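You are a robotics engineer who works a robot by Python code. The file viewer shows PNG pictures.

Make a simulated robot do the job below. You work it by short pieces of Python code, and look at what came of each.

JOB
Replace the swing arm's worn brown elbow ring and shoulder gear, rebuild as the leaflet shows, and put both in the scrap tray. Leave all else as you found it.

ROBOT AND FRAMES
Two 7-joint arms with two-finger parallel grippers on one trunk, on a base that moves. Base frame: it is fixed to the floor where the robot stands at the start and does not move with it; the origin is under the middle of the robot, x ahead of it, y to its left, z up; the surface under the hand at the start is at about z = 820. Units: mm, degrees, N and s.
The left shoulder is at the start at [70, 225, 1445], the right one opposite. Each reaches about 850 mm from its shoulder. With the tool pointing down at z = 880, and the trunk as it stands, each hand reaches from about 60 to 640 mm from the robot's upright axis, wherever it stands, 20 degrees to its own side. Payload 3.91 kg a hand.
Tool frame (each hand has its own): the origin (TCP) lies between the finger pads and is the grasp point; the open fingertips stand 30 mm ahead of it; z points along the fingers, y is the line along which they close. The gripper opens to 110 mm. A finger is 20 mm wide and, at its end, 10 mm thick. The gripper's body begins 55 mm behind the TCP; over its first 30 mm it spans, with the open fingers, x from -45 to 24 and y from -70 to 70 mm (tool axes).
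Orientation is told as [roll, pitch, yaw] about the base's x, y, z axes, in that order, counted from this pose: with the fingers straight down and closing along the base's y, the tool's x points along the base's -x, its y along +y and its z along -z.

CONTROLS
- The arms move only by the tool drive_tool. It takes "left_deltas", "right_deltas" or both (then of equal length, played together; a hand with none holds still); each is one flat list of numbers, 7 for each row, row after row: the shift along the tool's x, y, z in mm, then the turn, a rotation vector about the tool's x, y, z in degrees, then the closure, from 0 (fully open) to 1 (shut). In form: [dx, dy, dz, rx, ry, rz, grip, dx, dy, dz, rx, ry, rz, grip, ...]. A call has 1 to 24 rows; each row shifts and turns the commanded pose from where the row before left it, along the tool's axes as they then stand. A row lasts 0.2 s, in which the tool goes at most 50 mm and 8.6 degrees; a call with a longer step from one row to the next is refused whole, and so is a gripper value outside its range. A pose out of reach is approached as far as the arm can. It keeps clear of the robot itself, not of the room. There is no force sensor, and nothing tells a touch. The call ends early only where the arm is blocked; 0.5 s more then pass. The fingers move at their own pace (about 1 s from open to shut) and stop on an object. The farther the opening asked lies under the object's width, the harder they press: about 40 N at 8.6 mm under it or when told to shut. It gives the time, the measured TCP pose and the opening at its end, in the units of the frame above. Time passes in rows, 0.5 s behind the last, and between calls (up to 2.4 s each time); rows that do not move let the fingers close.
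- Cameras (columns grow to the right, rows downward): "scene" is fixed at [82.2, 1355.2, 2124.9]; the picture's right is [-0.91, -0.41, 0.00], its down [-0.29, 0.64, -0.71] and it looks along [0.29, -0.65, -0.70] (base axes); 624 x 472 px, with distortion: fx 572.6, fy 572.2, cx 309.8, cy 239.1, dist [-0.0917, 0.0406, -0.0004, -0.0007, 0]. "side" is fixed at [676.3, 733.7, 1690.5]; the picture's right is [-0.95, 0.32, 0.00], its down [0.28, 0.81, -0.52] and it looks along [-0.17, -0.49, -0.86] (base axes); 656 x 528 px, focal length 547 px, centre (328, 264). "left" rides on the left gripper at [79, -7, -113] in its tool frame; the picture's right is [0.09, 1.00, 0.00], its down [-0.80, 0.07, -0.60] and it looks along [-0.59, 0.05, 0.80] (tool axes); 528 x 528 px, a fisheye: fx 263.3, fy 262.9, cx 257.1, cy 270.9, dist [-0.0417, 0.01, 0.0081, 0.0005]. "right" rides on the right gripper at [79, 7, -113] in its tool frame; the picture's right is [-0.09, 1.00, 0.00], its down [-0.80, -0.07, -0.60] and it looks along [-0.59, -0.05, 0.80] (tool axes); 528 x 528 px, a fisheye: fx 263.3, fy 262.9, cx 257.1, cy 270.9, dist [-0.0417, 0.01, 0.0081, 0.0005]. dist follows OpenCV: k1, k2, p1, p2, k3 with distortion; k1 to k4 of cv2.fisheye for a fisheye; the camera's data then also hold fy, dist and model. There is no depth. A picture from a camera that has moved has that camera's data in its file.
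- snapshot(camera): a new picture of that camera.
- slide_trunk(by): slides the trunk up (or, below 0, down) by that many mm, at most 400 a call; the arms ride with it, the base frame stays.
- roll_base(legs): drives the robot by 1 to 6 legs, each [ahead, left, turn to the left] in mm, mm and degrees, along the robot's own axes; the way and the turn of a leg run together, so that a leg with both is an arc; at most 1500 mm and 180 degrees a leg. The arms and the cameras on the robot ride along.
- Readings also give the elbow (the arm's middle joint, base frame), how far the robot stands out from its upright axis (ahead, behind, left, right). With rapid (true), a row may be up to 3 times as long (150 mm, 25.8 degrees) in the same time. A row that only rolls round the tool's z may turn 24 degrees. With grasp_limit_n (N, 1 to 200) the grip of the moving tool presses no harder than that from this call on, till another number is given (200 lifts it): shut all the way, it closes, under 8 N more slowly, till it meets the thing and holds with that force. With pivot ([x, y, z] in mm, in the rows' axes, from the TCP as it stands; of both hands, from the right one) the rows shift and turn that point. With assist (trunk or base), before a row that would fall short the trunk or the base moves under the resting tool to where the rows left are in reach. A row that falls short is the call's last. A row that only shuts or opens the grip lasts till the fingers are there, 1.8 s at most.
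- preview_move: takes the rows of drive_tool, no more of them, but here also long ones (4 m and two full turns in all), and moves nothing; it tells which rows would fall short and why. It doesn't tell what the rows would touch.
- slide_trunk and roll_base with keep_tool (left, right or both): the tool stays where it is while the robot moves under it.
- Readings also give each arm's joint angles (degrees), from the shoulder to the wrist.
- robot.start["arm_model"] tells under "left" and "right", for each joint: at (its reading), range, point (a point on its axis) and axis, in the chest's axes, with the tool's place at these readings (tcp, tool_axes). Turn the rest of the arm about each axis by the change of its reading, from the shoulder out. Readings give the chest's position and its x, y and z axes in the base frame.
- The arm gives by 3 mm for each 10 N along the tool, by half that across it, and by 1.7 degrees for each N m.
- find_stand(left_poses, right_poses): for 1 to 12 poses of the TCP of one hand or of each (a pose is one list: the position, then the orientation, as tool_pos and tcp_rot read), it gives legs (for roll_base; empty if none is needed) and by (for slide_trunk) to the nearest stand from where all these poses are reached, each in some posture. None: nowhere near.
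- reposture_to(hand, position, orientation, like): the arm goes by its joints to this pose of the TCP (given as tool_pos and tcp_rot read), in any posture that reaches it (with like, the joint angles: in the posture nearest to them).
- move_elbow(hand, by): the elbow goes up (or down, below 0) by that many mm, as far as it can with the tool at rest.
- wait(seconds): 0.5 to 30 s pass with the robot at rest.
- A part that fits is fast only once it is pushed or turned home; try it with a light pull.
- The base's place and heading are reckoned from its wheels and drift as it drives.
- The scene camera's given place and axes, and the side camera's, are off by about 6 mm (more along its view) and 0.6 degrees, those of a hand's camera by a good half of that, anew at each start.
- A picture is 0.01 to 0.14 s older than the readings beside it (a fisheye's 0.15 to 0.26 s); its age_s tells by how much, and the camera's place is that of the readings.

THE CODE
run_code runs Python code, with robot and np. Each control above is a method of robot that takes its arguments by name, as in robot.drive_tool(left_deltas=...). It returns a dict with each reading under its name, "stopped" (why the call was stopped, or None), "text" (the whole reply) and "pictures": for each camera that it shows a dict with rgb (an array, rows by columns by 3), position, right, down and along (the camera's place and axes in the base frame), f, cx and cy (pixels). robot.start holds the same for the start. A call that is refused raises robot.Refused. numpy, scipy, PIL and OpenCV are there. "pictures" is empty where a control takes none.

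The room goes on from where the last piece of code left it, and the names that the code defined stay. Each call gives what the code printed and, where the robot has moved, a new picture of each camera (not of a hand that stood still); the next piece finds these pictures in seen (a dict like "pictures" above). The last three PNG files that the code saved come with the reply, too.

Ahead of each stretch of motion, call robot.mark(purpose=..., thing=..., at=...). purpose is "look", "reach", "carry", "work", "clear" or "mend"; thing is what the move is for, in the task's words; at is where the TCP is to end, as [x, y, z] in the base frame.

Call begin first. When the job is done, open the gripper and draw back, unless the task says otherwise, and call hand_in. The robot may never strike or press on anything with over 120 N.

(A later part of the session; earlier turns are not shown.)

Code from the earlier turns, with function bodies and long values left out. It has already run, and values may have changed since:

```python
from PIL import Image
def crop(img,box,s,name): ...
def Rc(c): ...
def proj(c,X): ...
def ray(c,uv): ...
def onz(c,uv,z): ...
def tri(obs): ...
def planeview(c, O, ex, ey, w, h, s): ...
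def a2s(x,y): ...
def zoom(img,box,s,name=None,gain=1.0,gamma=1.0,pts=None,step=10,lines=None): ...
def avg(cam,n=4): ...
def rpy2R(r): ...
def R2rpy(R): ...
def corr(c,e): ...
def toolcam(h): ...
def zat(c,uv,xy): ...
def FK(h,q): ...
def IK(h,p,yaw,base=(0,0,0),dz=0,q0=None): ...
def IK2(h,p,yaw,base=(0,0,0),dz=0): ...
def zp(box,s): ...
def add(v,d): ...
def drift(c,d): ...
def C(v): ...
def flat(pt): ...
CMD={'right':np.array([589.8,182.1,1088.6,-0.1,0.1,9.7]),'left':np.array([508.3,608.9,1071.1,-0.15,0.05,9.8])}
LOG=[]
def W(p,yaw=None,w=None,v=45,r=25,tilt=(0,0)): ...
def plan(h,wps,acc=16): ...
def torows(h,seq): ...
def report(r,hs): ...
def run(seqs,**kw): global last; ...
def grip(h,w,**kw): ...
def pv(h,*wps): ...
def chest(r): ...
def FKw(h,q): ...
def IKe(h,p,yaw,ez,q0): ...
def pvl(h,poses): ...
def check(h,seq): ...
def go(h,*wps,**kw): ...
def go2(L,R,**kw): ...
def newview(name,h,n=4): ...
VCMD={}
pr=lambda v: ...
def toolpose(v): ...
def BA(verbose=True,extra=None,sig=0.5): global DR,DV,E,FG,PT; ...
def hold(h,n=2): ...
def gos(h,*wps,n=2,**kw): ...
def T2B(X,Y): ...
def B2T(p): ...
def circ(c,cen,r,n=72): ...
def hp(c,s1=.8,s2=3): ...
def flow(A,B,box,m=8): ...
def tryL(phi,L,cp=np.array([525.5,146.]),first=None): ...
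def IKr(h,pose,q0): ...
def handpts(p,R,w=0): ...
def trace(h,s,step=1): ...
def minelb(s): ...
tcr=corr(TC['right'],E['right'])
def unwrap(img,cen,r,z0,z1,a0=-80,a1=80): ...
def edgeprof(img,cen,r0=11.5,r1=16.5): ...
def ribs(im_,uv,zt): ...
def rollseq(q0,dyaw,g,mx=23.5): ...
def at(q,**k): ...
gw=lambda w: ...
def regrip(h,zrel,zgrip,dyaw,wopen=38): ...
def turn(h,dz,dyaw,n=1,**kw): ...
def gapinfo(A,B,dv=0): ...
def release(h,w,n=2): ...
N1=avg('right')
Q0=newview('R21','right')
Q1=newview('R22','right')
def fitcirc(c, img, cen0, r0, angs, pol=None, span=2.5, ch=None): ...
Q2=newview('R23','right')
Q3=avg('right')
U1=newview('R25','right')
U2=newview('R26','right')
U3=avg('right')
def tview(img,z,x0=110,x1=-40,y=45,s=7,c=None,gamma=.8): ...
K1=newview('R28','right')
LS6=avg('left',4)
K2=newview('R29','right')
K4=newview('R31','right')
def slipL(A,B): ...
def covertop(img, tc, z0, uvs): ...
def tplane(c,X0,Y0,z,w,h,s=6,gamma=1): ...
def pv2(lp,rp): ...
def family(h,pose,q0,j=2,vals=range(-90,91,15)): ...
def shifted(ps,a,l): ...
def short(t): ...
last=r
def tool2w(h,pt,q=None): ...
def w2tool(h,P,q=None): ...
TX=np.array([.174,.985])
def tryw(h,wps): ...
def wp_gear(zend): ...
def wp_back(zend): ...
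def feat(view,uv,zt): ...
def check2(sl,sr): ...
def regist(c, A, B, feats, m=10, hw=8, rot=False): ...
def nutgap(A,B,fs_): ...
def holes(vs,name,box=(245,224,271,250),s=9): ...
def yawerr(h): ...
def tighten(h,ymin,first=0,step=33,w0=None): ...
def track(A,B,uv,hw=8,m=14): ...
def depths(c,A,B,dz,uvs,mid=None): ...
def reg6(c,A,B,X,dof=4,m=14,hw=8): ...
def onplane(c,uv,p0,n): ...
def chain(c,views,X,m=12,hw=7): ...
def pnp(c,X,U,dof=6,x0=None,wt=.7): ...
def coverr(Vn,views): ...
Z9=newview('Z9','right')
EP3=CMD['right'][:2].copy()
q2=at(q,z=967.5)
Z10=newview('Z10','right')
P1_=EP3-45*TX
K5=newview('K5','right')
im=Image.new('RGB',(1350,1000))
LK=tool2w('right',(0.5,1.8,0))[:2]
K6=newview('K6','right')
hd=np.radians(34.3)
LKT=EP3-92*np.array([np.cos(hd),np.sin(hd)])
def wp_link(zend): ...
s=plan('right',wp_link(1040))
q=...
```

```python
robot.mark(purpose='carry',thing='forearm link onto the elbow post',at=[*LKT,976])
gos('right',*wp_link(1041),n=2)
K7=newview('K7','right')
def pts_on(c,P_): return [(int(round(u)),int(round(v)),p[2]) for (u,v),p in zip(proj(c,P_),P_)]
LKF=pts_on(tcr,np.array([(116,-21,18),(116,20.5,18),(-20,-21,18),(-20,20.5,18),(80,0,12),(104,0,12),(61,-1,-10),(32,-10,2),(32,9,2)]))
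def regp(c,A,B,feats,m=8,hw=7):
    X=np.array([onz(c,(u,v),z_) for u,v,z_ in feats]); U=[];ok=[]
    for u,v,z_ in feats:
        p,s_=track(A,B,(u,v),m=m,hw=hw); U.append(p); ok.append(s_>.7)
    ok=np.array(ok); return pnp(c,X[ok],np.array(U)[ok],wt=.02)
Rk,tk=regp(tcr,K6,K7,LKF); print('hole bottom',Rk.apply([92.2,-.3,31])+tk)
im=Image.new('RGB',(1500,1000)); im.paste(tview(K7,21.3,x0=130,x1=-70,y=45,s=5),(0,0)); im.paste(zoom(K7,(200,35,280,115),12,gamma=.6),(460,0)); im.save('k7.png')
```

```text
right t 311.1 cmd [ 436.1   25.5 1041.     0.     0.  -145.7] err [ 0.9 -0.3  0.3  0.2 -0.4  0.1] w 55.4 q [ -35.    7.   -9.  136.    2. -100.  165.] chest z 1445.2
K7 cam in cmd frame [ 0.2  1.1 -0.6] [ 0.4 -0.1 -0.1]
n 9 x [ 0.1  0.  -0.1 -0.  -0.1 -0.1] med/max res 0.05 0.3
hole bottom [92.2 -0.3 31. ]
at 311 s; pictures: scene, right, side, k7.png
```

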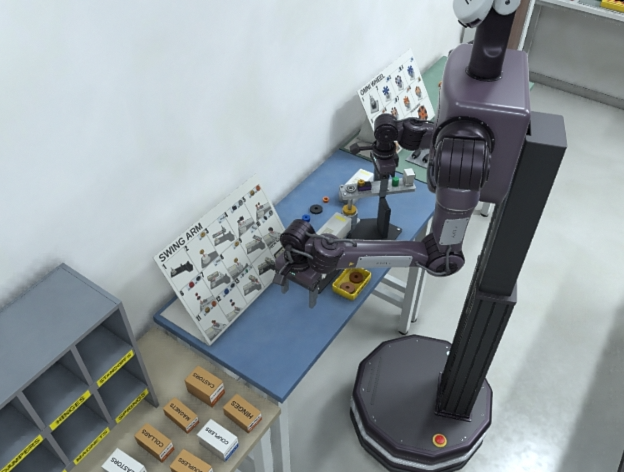

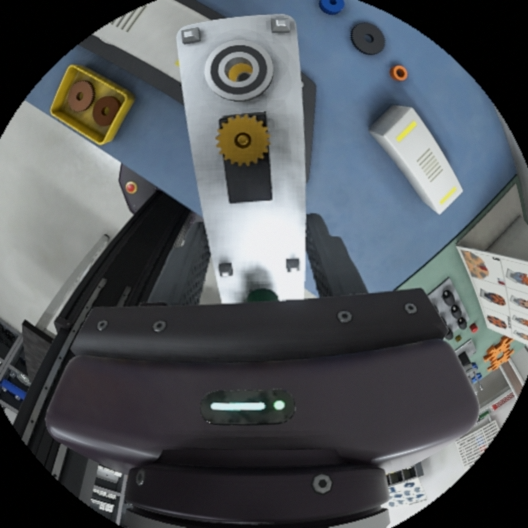

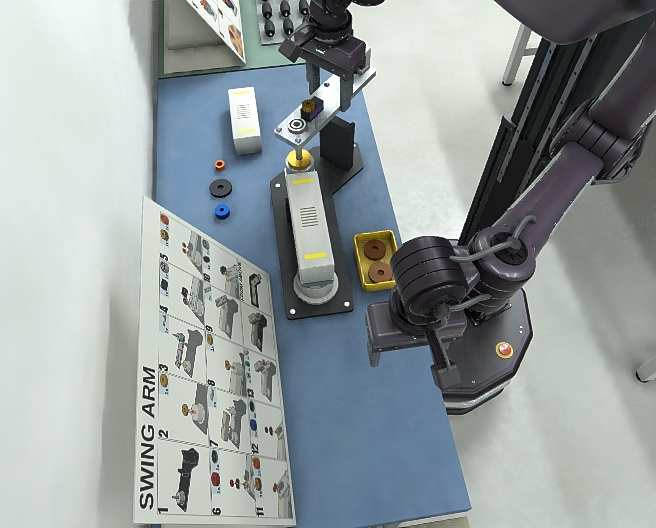

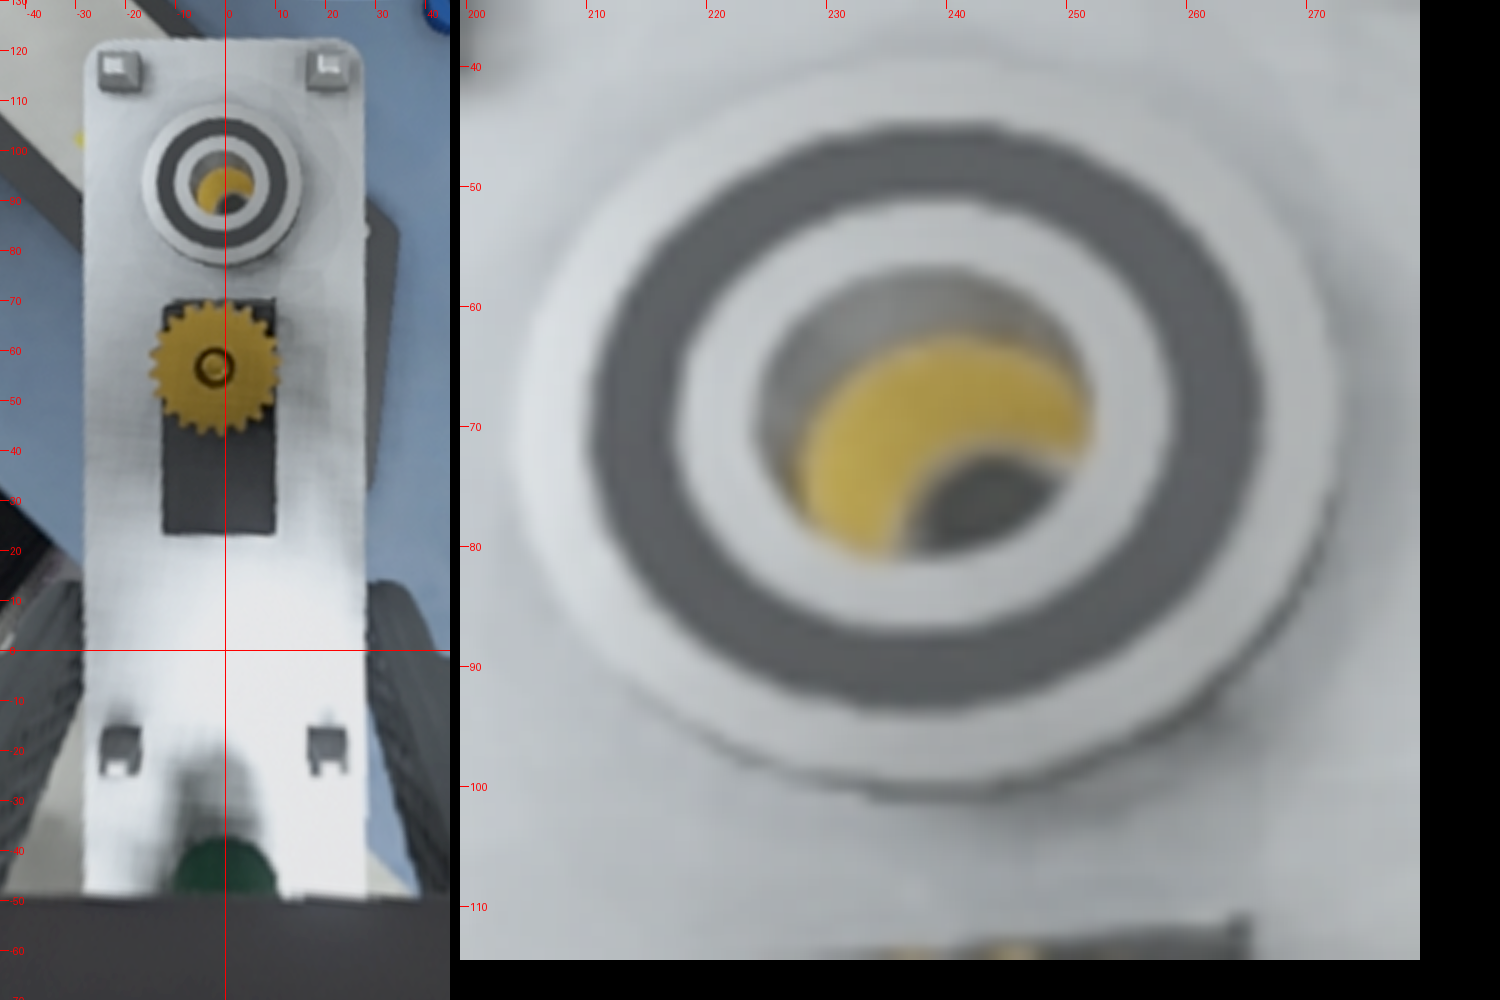

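```python
c0_=onz(tcr,(243.8,79.3),41); print(c0_)
print(fitcirc(tcr,K7,c0_,4.2,list(range(-90,41,6)),span=1.5))
print(fitcirc(tcr,K7,(92,-.3,12),6.3,list(range(0,360,8)),span=1.5),fitcirc(tcr,K7,(92,-.3,31),6.3,list(range(-110,30,8)),span=1.2))
tview(K7,41,x0=105,x1=75,y=15,s=28,gamma=.6).save('k7.png')
```

```text
[89.8  0.7 41. ]
(array([89.8,  0.9, 41. ]), np.float64(4.0), 0.1)
(array([92.1, -0.3, 12. ]), np.float64(6.09), 0.03) (array([91.4, -0. , 31. ]), np.float64(6.85), 0.13)
at 311 s; pictures: k7.png
```

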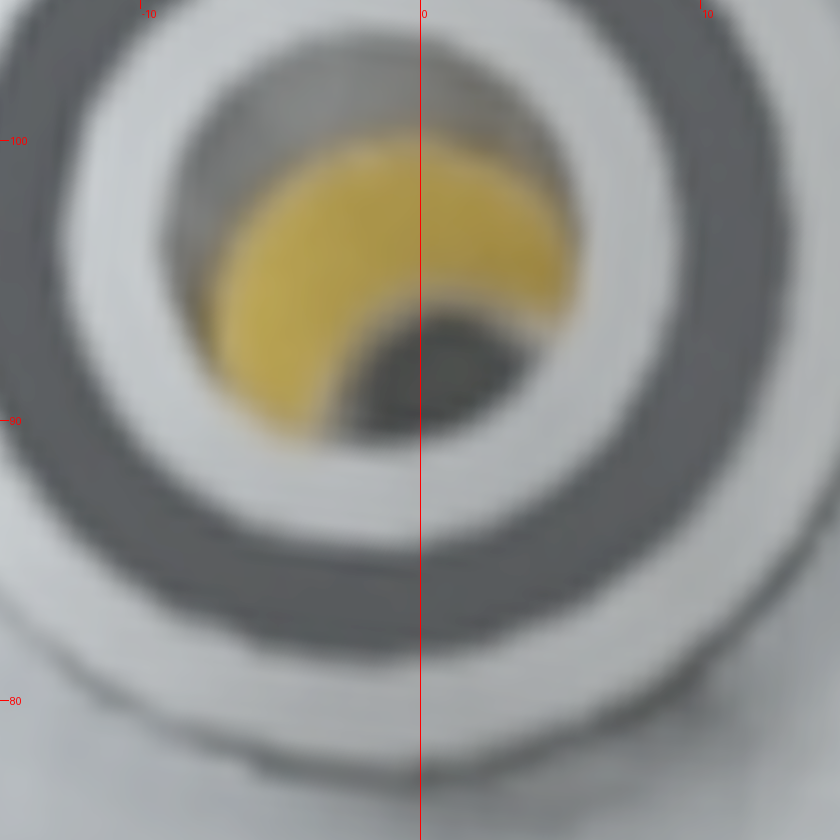

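```python
LKT=tool2w('right',(-2.0,1.1,0))[:2]
gos('right',W((*LKT,1036),v=5,r=.5),W((*LKT,1012),v=6,r=1),W((*LKT,990),v=9),n=2)
K8=newview('K8','right')
Rk,tk=regp(tcr,K6,K8,LKF); print('hole bottom',Rk.apply([92.2,-.3,31])+tk)
im=Image.new('RGB',(1500,1000)); im.paste(tview(K8,33,x0=130,x1=-70,y=45,s=5),(0,0)); im.paste(zoom(K8,(195,240,325,310),7,gamma=.6),(460,0)); im.paste(zoom(K1,(195,240,325,310),7,gamma=.6),(460,500)); im.save('k8.png')
```

```text
right t 313.1 cmd [ 435.1   23.4  990.     0.     0.  -145.7] err [ 1.7  0.4 -0.9  0.  -0.1  0. ] w 55.4 q [-36.   8. -10. 128.  10. -91. 159.] chest z 1445.6
K8 cam in cmd frame [-1.2  1.7  1.7] [ 0.1  0.1 -0. ]
n 9 x [ 0.1  0.  -0.1 -0.  -0.1 -0.1] med/max res 0.1 0.5
hole bottom [92.2 -0.3 31.1]
at 313 s; pictures: scene, right, side, k8.png
```

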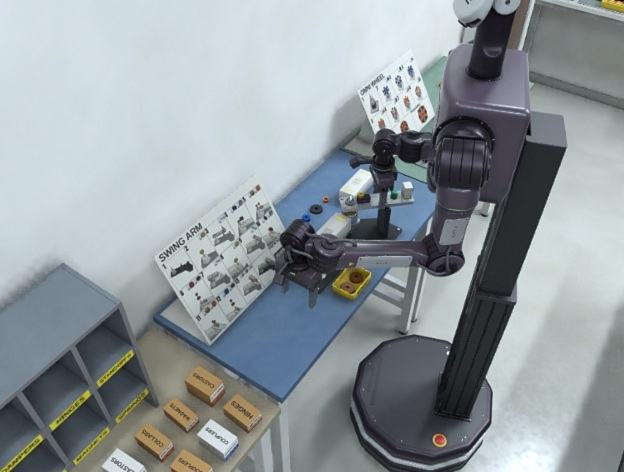

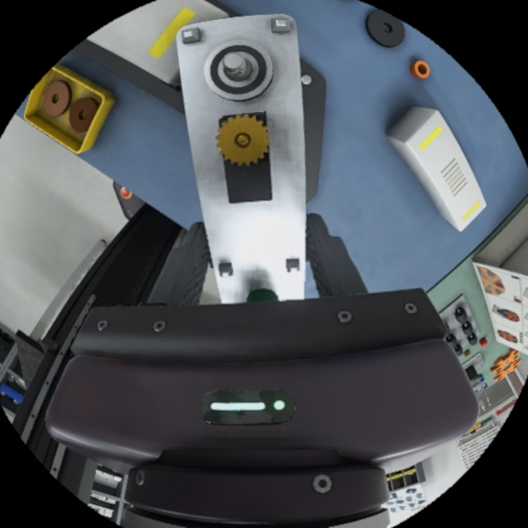

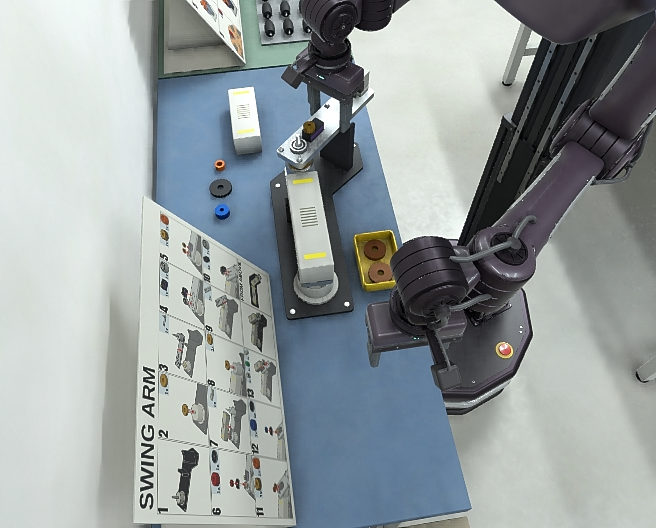

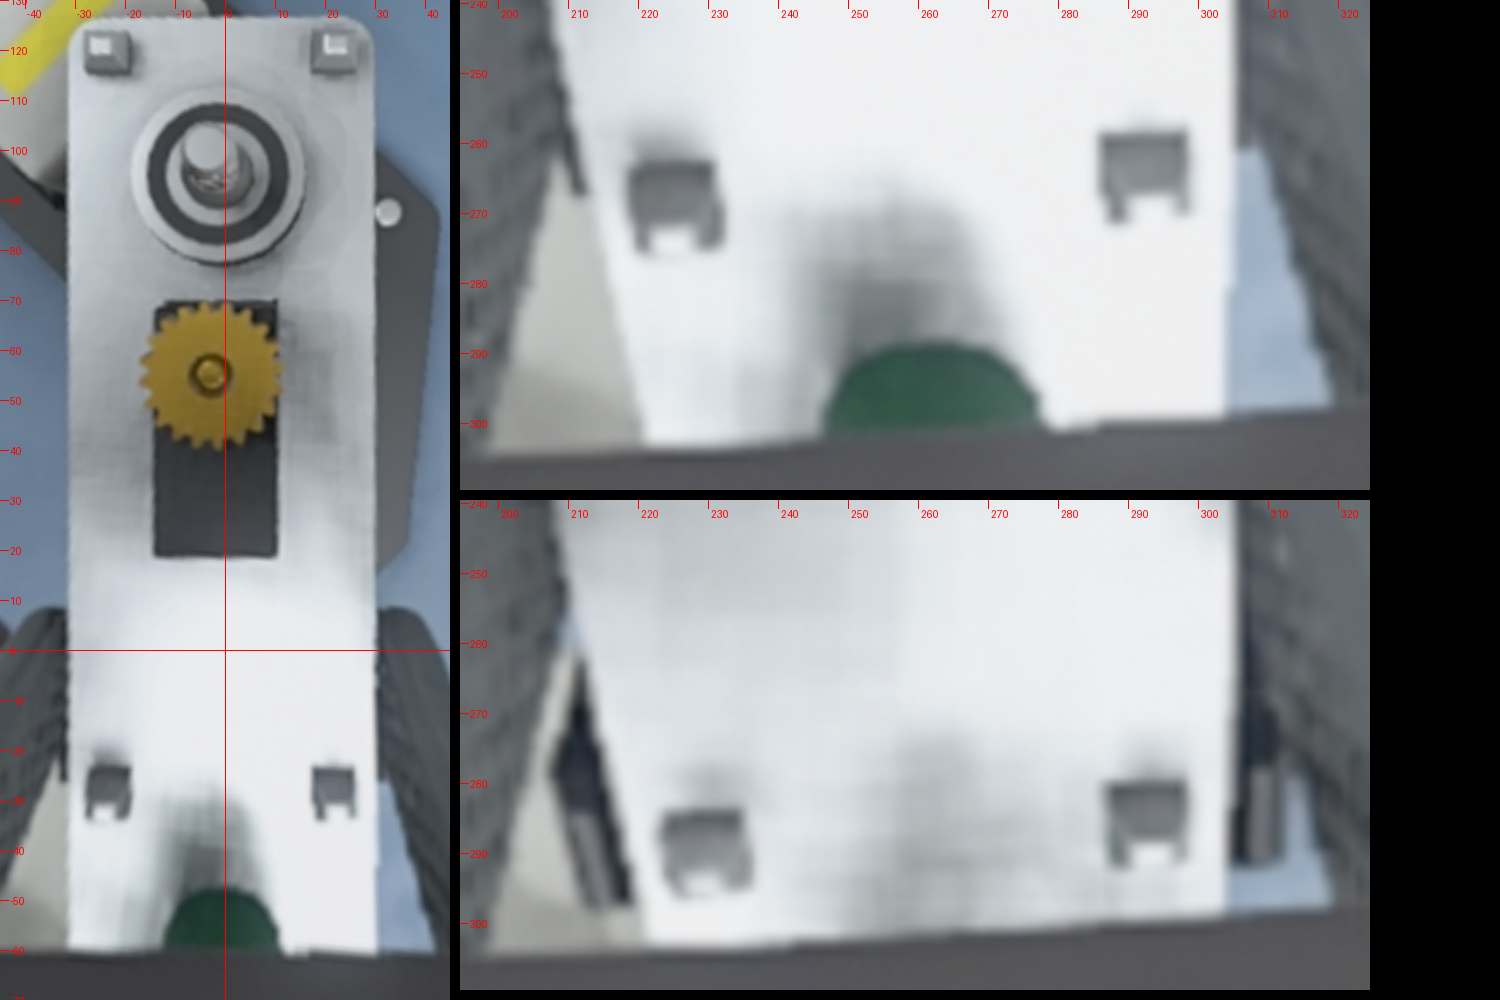

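```python
gos('right',W((*LKT,974.5),v=4.5),n=2)
K9=newview('K9','right')
Rk,tk=regp(tcr,K6,K9,LKF); print('hole bottom',Rk.apply([92.2,-.3,31])+tk)
S10=avg('side',4)
im=Image.new('RGB',(1500,1000)); im.paste(tview(K9,21,x0=130,x1=-70,y=45,s=5),(0,0)); im.paste(zoom(K9,(195,240,325,310),7,gamma=.6),(460,0)); im.paste(zoom(K1,(195,240,325,310),7,gamma=.6),(460,500)); im.save('k8.png')
im=Image.new('RGB',(1540,800)); im.paste(zoom(LS6,(270,85,380,195),7),(0,0)); im.paste(zoom(S10,(270,85,380,195),7),(770,0)); im.save('s10.png')
```

```text
right t 314.4 cmd [ 435.1   23.4  974.5    0.     0.  -145.7] err [ 0.7 -1.2  2.2 -0.2 -0.1  0. ] w 55.4 q [-36.   8. -12. 126.  15. -89. 154.] chest z 1444.4
K9 cam in cmd frame [-1.5  3.6 -0.7] [0.2 0.2 0. ]
n 8 x [ 0.1  0.  -0.1 -0.  -0.  -0.1] med/max res 0.1 0.5
hole bottom [92.2 -0.3 31.1]
at 314 s; pictures: scene, right, side, k8.png, s10.png
```

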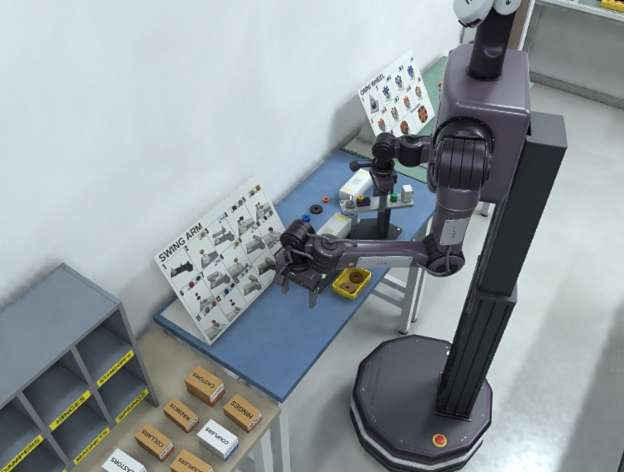

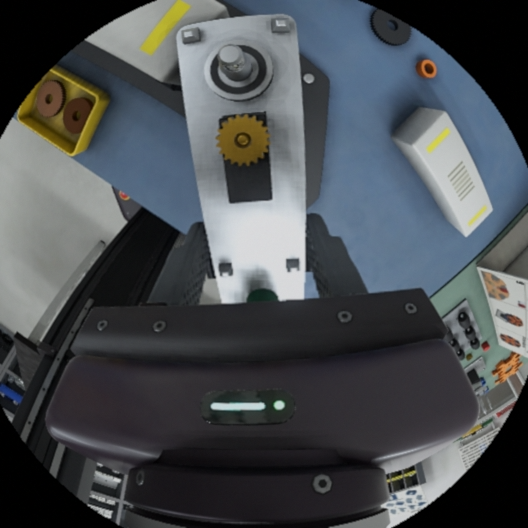

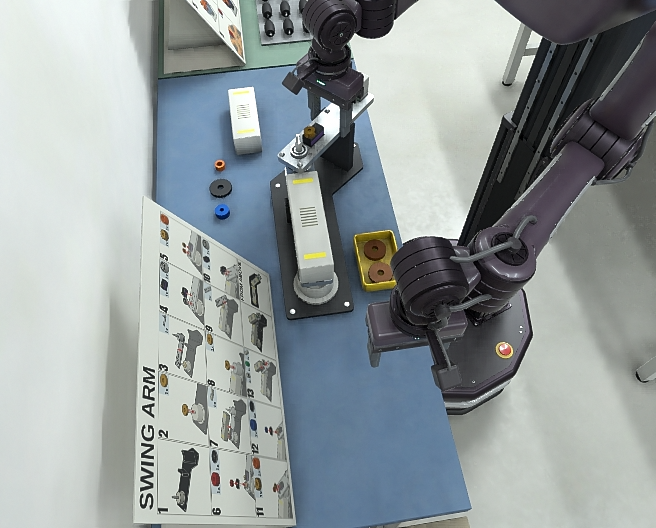

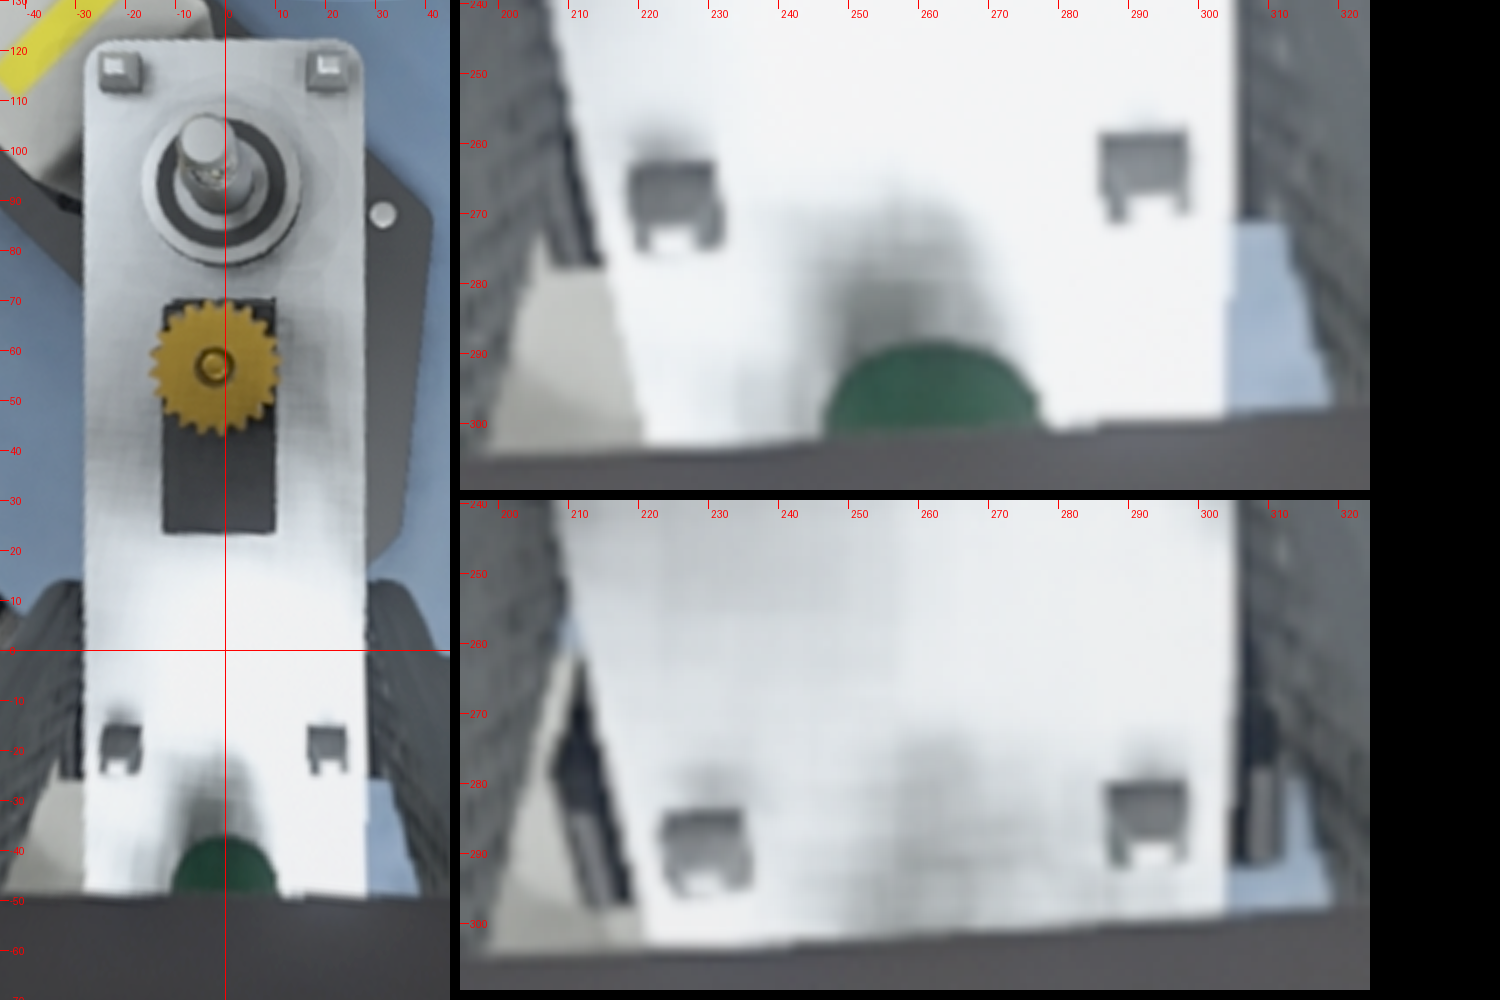

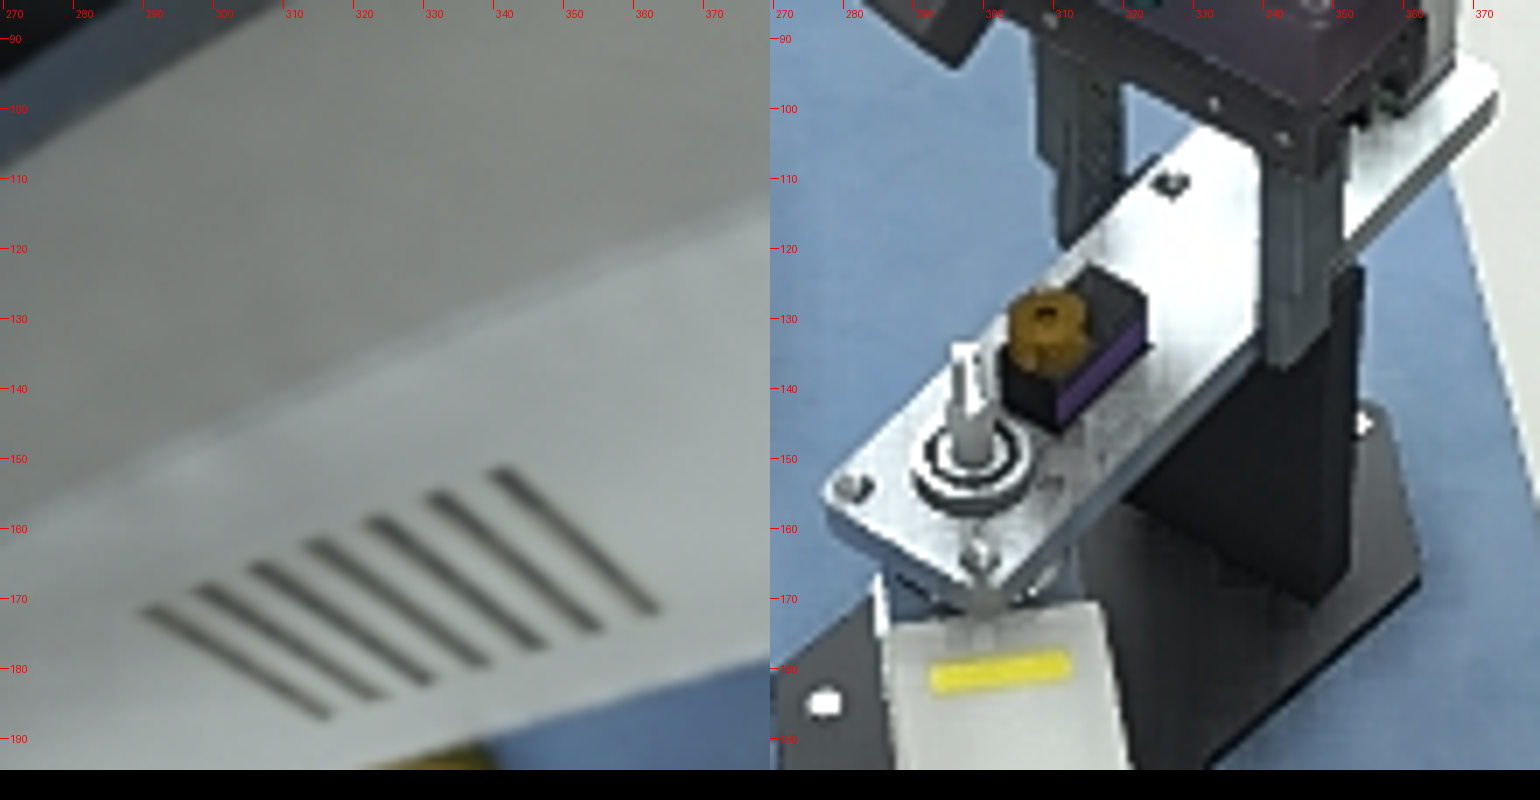

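```python
robot.mark(purpose='clear',thing='forearm link',at=[*LKT,1030])
q=at(CMD['right'],z=977); run({'right':[(q,1.),(q,gw(70))]})
SPC=np.array([647.5,-60.6])+np.array([-0.8,2.0])
robot.mark(purpose='reach',thing='orange spacer',at=[*SPC,855])
gos('right',W((*LKT,1012),v=28,r=8),W((LKT[0]+25,LKT[1]-10,1035),v=35,r=15),W((575,-30,1030),w=40,v=45,r=40),W((*SPC,950),yaw=-146,v=45,r=30),W((*SPC,882),v=35),n=1)
Q4=newview('Q4','right')
im=Image.new('RGB',(1500,900)); 
im.paste(tview(Q4,880.5-832.5,x0=50,x1=-50,y=45,s=7),(0,0)); im.paste(zoom(Q4,(225,185,290,250),12,gamma=.8),(630,0)); im.save('q4.png')
print(fitcirc(tcr,Q4,(0,0,48),10,list(range(70,291,5)),span=3))
```

```text
right t 315.3 cmd [ 435.1   23.4  977.     0.     0.  -145.7] err [ 1.4 -2.2 -2.1 -0.1 -0.2  0. ] w 70.5 q [-36.   8. -12. 125.  15. -89. 154.] chest z 1444.3
right t 318.6 cmd [ 646.7  -58.6  882.     0.     0.  -146. ] err [-0.2 -1.5 -1.6 -0.1 -0.1 -0.2] w 39.6 q [  5.  -1.  12.  76.  14. -81. 130.] chest z 1443.8
Q4 cam in cmd frame [-2.   1.7  1.7] [ 0.   0.3 -0. ]
(array([ 2.5,  0.4, 48. ]), np.float64(10.07), 0.12)
at 319 s; pictures: scene, right, side, q4.png
```

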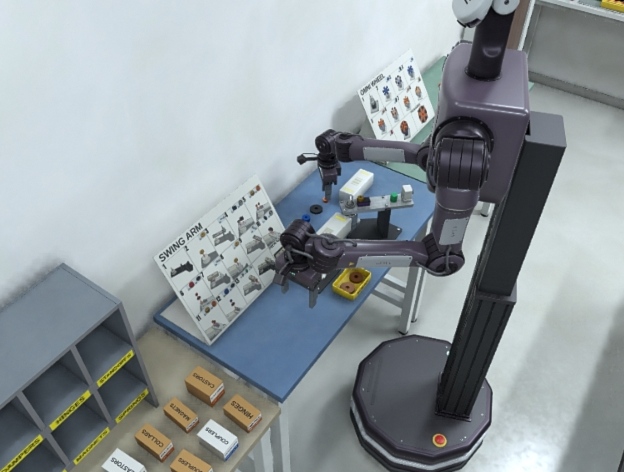

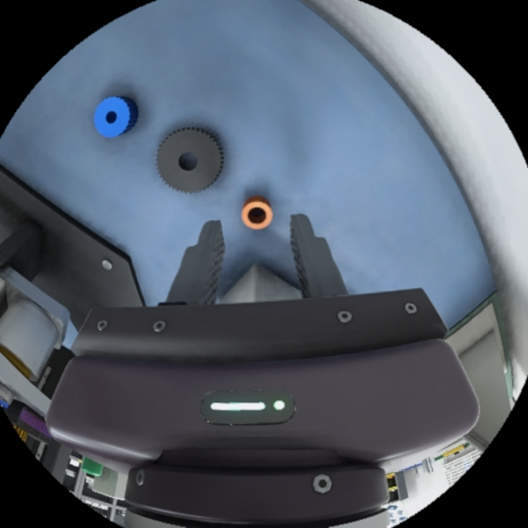

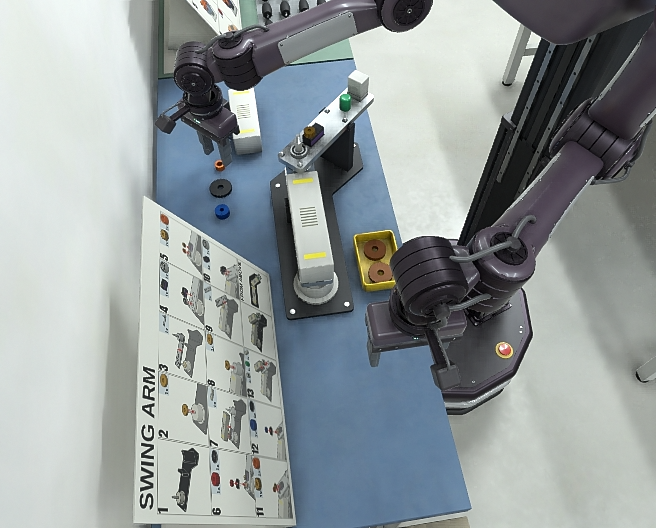

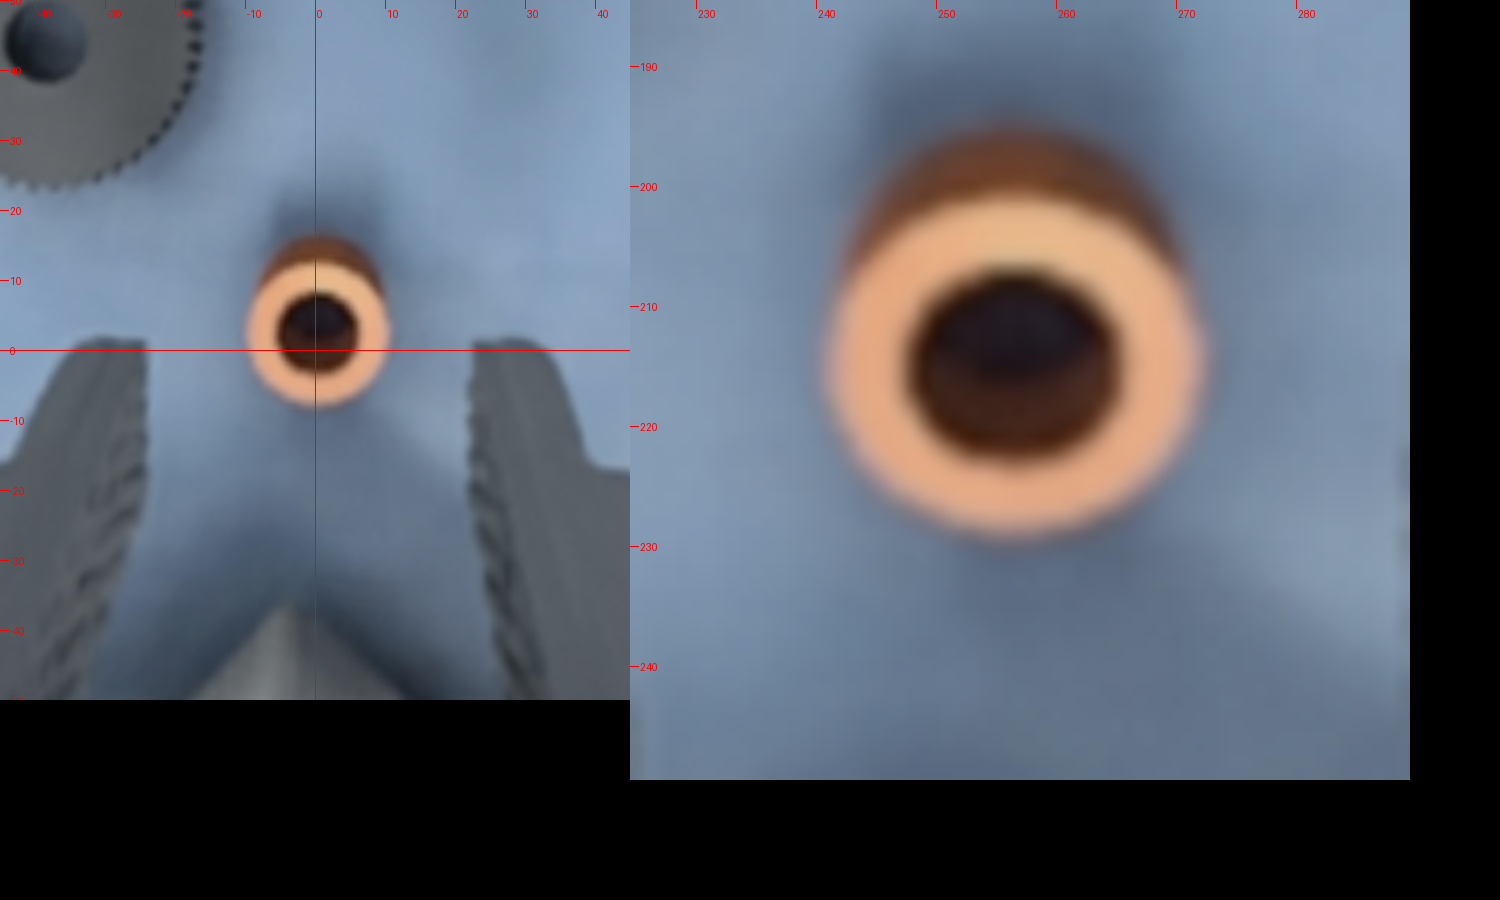

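```python
SPC=tool2w('right',(2.3,0.4,0))[:2]
gos('right',W((*SPC,855.5),w=34,v=20),n=0)
grip('right',0)
Q5=newview('Q5','right'); print(fitcirc(tcr,Q5,(0,0,21.5),6.2,list(range(0,360,10)),span=2))
assert 17.5<last['right_grip_width']<20.5
EP4=np.array([511.5,76.8])
robot.mark(purpose='carry',thing='orange spacer onto the elbow post',at=[*EP4,998])
def wp_post(p0,zend,ztop=1054,yaw=-146,ym=None): return [W((*p0,895),v=28,r=15),W((p0[0]-45,p0[1]+(EP4[1]-p0[1])*.3,1015),yaw=ym,v=44,r=45),W((EP4[0]+35,EP4[1]+(p0[1]-EP4[1])*.2,ztop),v=40,r=20),W((*EP4,ztop),yaw=yaw,v=30,r=8),W((*EP4,zend),v=10)]
print(tryw('right',wp_post(SPC,997)))
gos('right',*wp_post(SPC,1041),n=2)
Q6=newview('Q6','right'); print(fitcirc(tcr,Q6,(0,0,21.5),6.2,list(range(0,360,10)),span=2))
im=Image.new('RGB',(1500,900)); 
im.paste(tview(Q6,1040-963.5,x0=50,x1=-50,y=45,s=7),(0,0)); im.paste(zoom(Q6,(220,175,295,255),11,gamma=.7),(630,0)); im.save('q6.png')
```

```text
right t 319.7 cmd [ 648.8  -57.6  855.5    0.     0.  -146. ] err [ 1.4 -1.6 -2.3 -0.2 -0.2 -0.2] w 33.5 q [  7.  -1.  13.  70.  10. -76. 134.] chest z 1444.0
right t 320.7 cmd [ 648.8  -57.6  855.5    0.     0.  -146. ] err [ 1.  -1.9 -2.8 -0.2 -0.2 -0.2] w 18.2 q [  7.  -1.  13.  70.  10. -76. 134.] chest z 1444.0
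Q5 cam in cmd frame [-0.5  2.8  2.2] [0.2 0.3 0. ]
(array([-1.1, -0.1, 21.5]), np.float64(6.05), 0.06)
ok 17
right t 323.8 cmd [ 511.5   76.8 1041.     0.     0.  -146. ] err [-0.5 -1.6 -0.3 -0.3 -0.2 -0.2] w 18.2 q [ -14.   10.  -20.  122.   18. -106.  161.] chest z 1446.0
Q6 cam in cmd frame [-1.4  1.3  1. ] [0.2 0.3 0. ]
(array([-1.1, -0.1, 21.5]), np.float64(6.09), 0.07)
at 324 s; pictures: scene, right, side, q6.png
```

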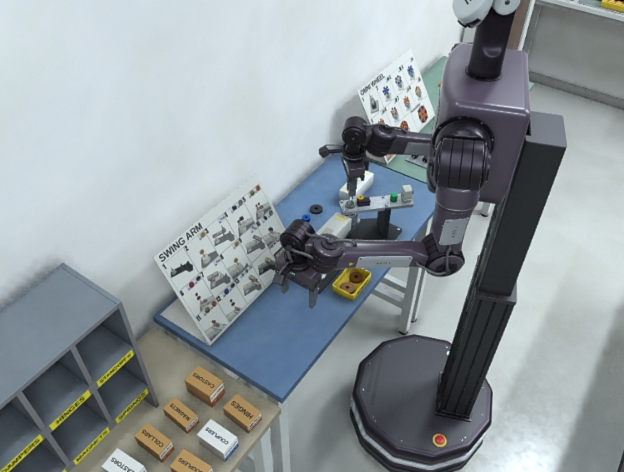

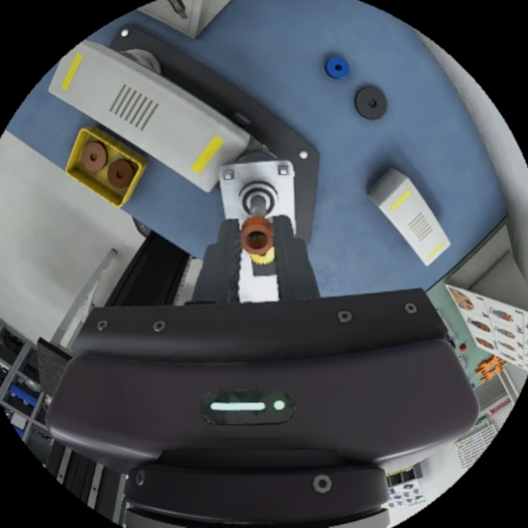

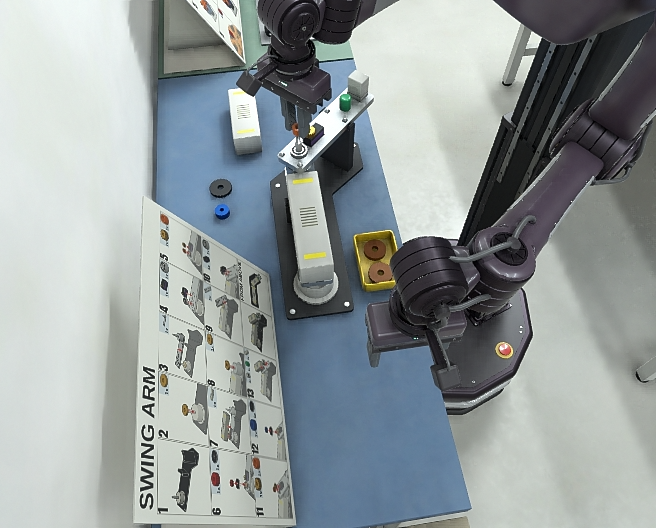

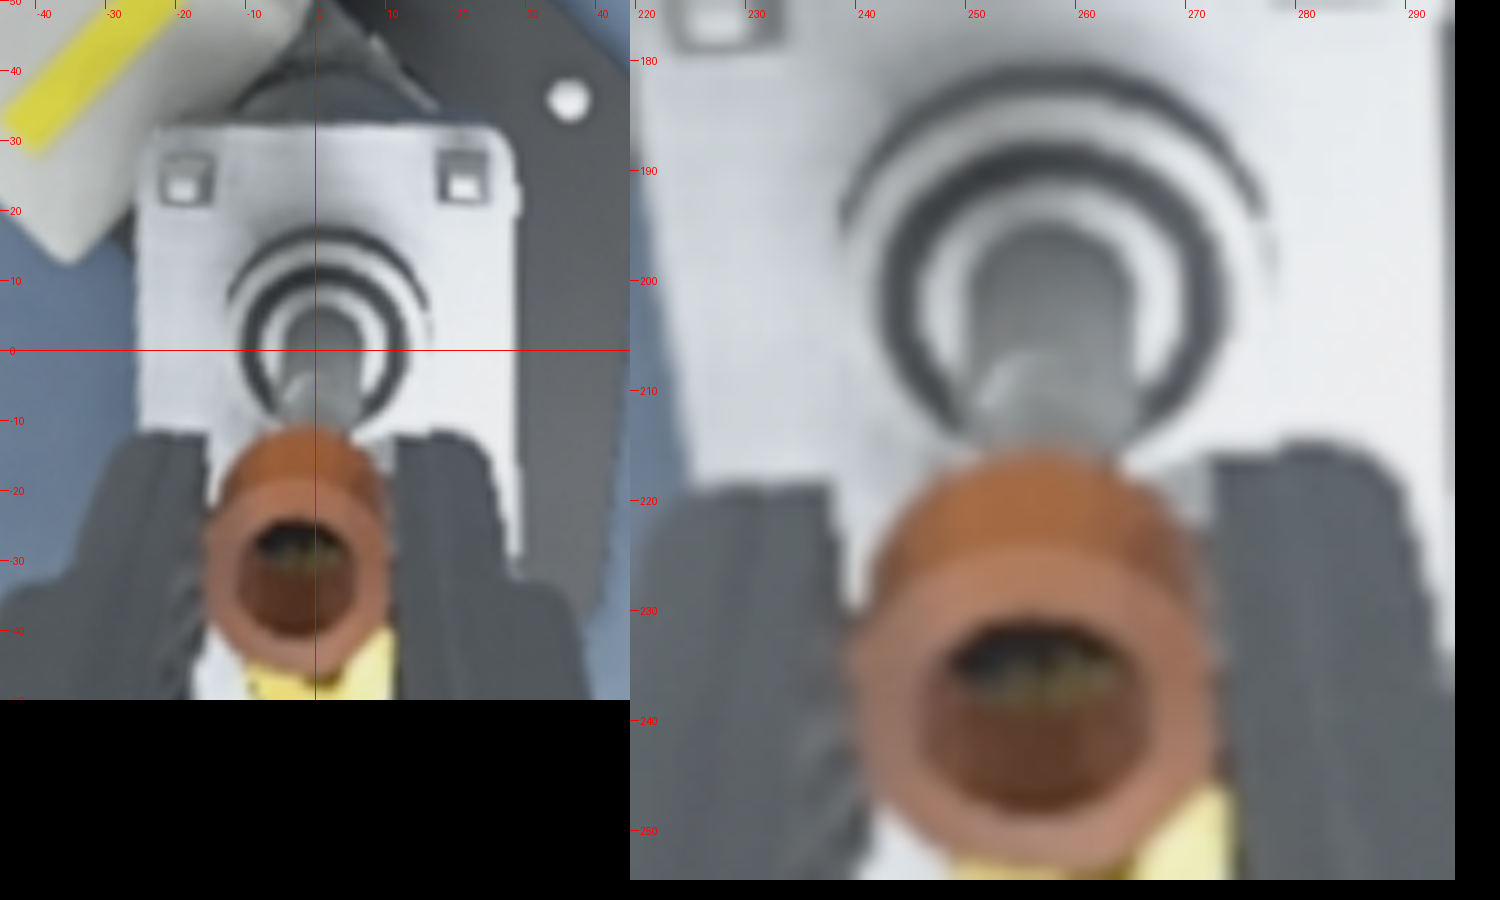

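```python
print(fitcirc(tcr,K7,(92,-.3,12),12.1,list(range(0,360,8)),span=1.2),fitcirc(tcr,K7,(92,-.3,12),9,list(range(0,360,8)),span=1.2))
def bearing(V_,z_,c0=(0.5,1.3)):
    a=fitcirc(tcr,V_,(*c0,z_),12.1,list(range(-130,131,6)),span=1.5); b=fitcirc(tcr,V_,(*c0,z_),9,list(range(-115,116,6)),span=1.5); print(a,b); return (a[0]+b[0])/2
for z_ in (75,76.5,78): bearing(Q6,z_)
```

```text
(array([92.1, -0.2, 12. ]), np.float64(12.15), 0.03) (array([92.1, -0.3, 12. ]), np.float64(8.76), 0.02)
(array([ 0.9,  1.3, 75. ]), np.float64(11.99), 0.08) (array([ 0.8,  1.2, 75. ]), np.float64(8.89), 0.07)
(array([ 0.3,  1.2, 76.5]), np.float64(12.07), 0.13) (array([ 0.4,  1.2, 76.5]), np.float64(8.9), 0.09)
(array([-0.3,  1.2, 78. ]), np.float64(12.21), 0.11) (array([-0.3,  1.2, 78. ]), np.float64(9.01), 0.1)
at 324 s; pictures: none, as the robot has not moved
```

```python
EP4=tool2w('right',(1.3,1.3,0))[:2]; print(EP4)
gos('right',W((*EP4,1037),v=5,r=.5),W((*EP4,1016),v=7,r=1),W((*EP4,996),v=5.5),n=2)
Q7=newview('Q7','right')
print(fitcirc(tcr,Q7,(-1,0,21.5),10,list(range(-60,61,6)),span=2),fitcirc(tcr,Q6,(-1,0,21.5),10,list(range(-60,61,6)),span=2))
im=Image.new('RGB',(1500,900)); 
im.paste(zoom(Q3 if False else Q2,(205,170,310,300),7,gamma=.7),(0,0)); im.paste(zoom(Q7,(205,170,310,300),7,gamma=.7),(750,0)); im.save('q7.png')
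for L_ in LOG:
    if L_[1]=='right' and 98<L_[0]<119: print(L_[0],L_[1],L_[2].round(1),L_[3].round(1),L_[4])
Image.fromarray(np.vstack([np.hstack([V_['rgb'][130:310,170:350] for V_ in r_]) for r_ in ([Q0,Q1,Q2,Q3],[U1,U2,U3,N1])])).resize((1440,720),Image.BICUBIC).save('old.png')
```

```text
[513.3  76.4]
right t 325.9 cmd [ 513.3   76.4  996.     0.     0.  -146. ] err [ 1.1 -2.4  1.8 -0.2 -0.1 -0.3] w 18.2 q [-15.   9. -20. 116.  18. -99. 159.] chest z 1445.9
Q7 cam in cmd frame [-1.7  2.6 -1.5] [ 0.1  0.3 -0.1]
(array([-1.7, -0.1, 21.5]), np.float64(10.46), 0.1) (array([-1.2, -0.4, 21.5]), np.float64(10.21), 0.09)
100.3 right [ 512.4   75.9 1008.     0.     0.  -146.2] [-0.6 -0.3 -2.1 -0.1  0.1 -0.1] 59.8
101.5 right [ 512.4   75.9 1008.     0.     0.  -146.2] [-0.5 -0.8 -0.5 -0.1  0.   0. ] 40.2
105.6 right [ 659.6   -4.9  851.3    0.     0.  -135. ] [-0.1  2.4 -0.1 -0.1  0.1 -0.2] 40.2
106.6 right [ 659.6   -4.9  851.3    0.     0.  -135. ] [-0.3  2.6 -0.5 -0.1  0.  -0.2] 58.0
109.9 right [ 513.4   76.4  996.     0.     0.  -146.2] [ 0.  -1.8 -2.7  0.  -0.1  0.1] 36.3
110.6 right [ 513.4   76.4  996.     0.     0.  -146.2] [ 0.2 -1.6 -3.1  0.  -0.2  0.1] 28.7
112.5 right [ 513.4   76.4  999.5    0.     0.  -146.2] [ 0.2 -0.9 -2.8  0.   0.   0. ] 18.7
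116.2 right [ 647.5  -60.6  854.5    0.     0.  -135. ] [ 1.1  1.5 -1.7  0.2  0.1 -0.2] 18.7
117.2 right [ 647.5  -60.6  854.5    0.     0.  -135. ] [-0.1  2.4 -1.7  0.1  0.  -0.2] 35.7
at 326 s; pictures: scene, right, side, q7.png, old.png
```

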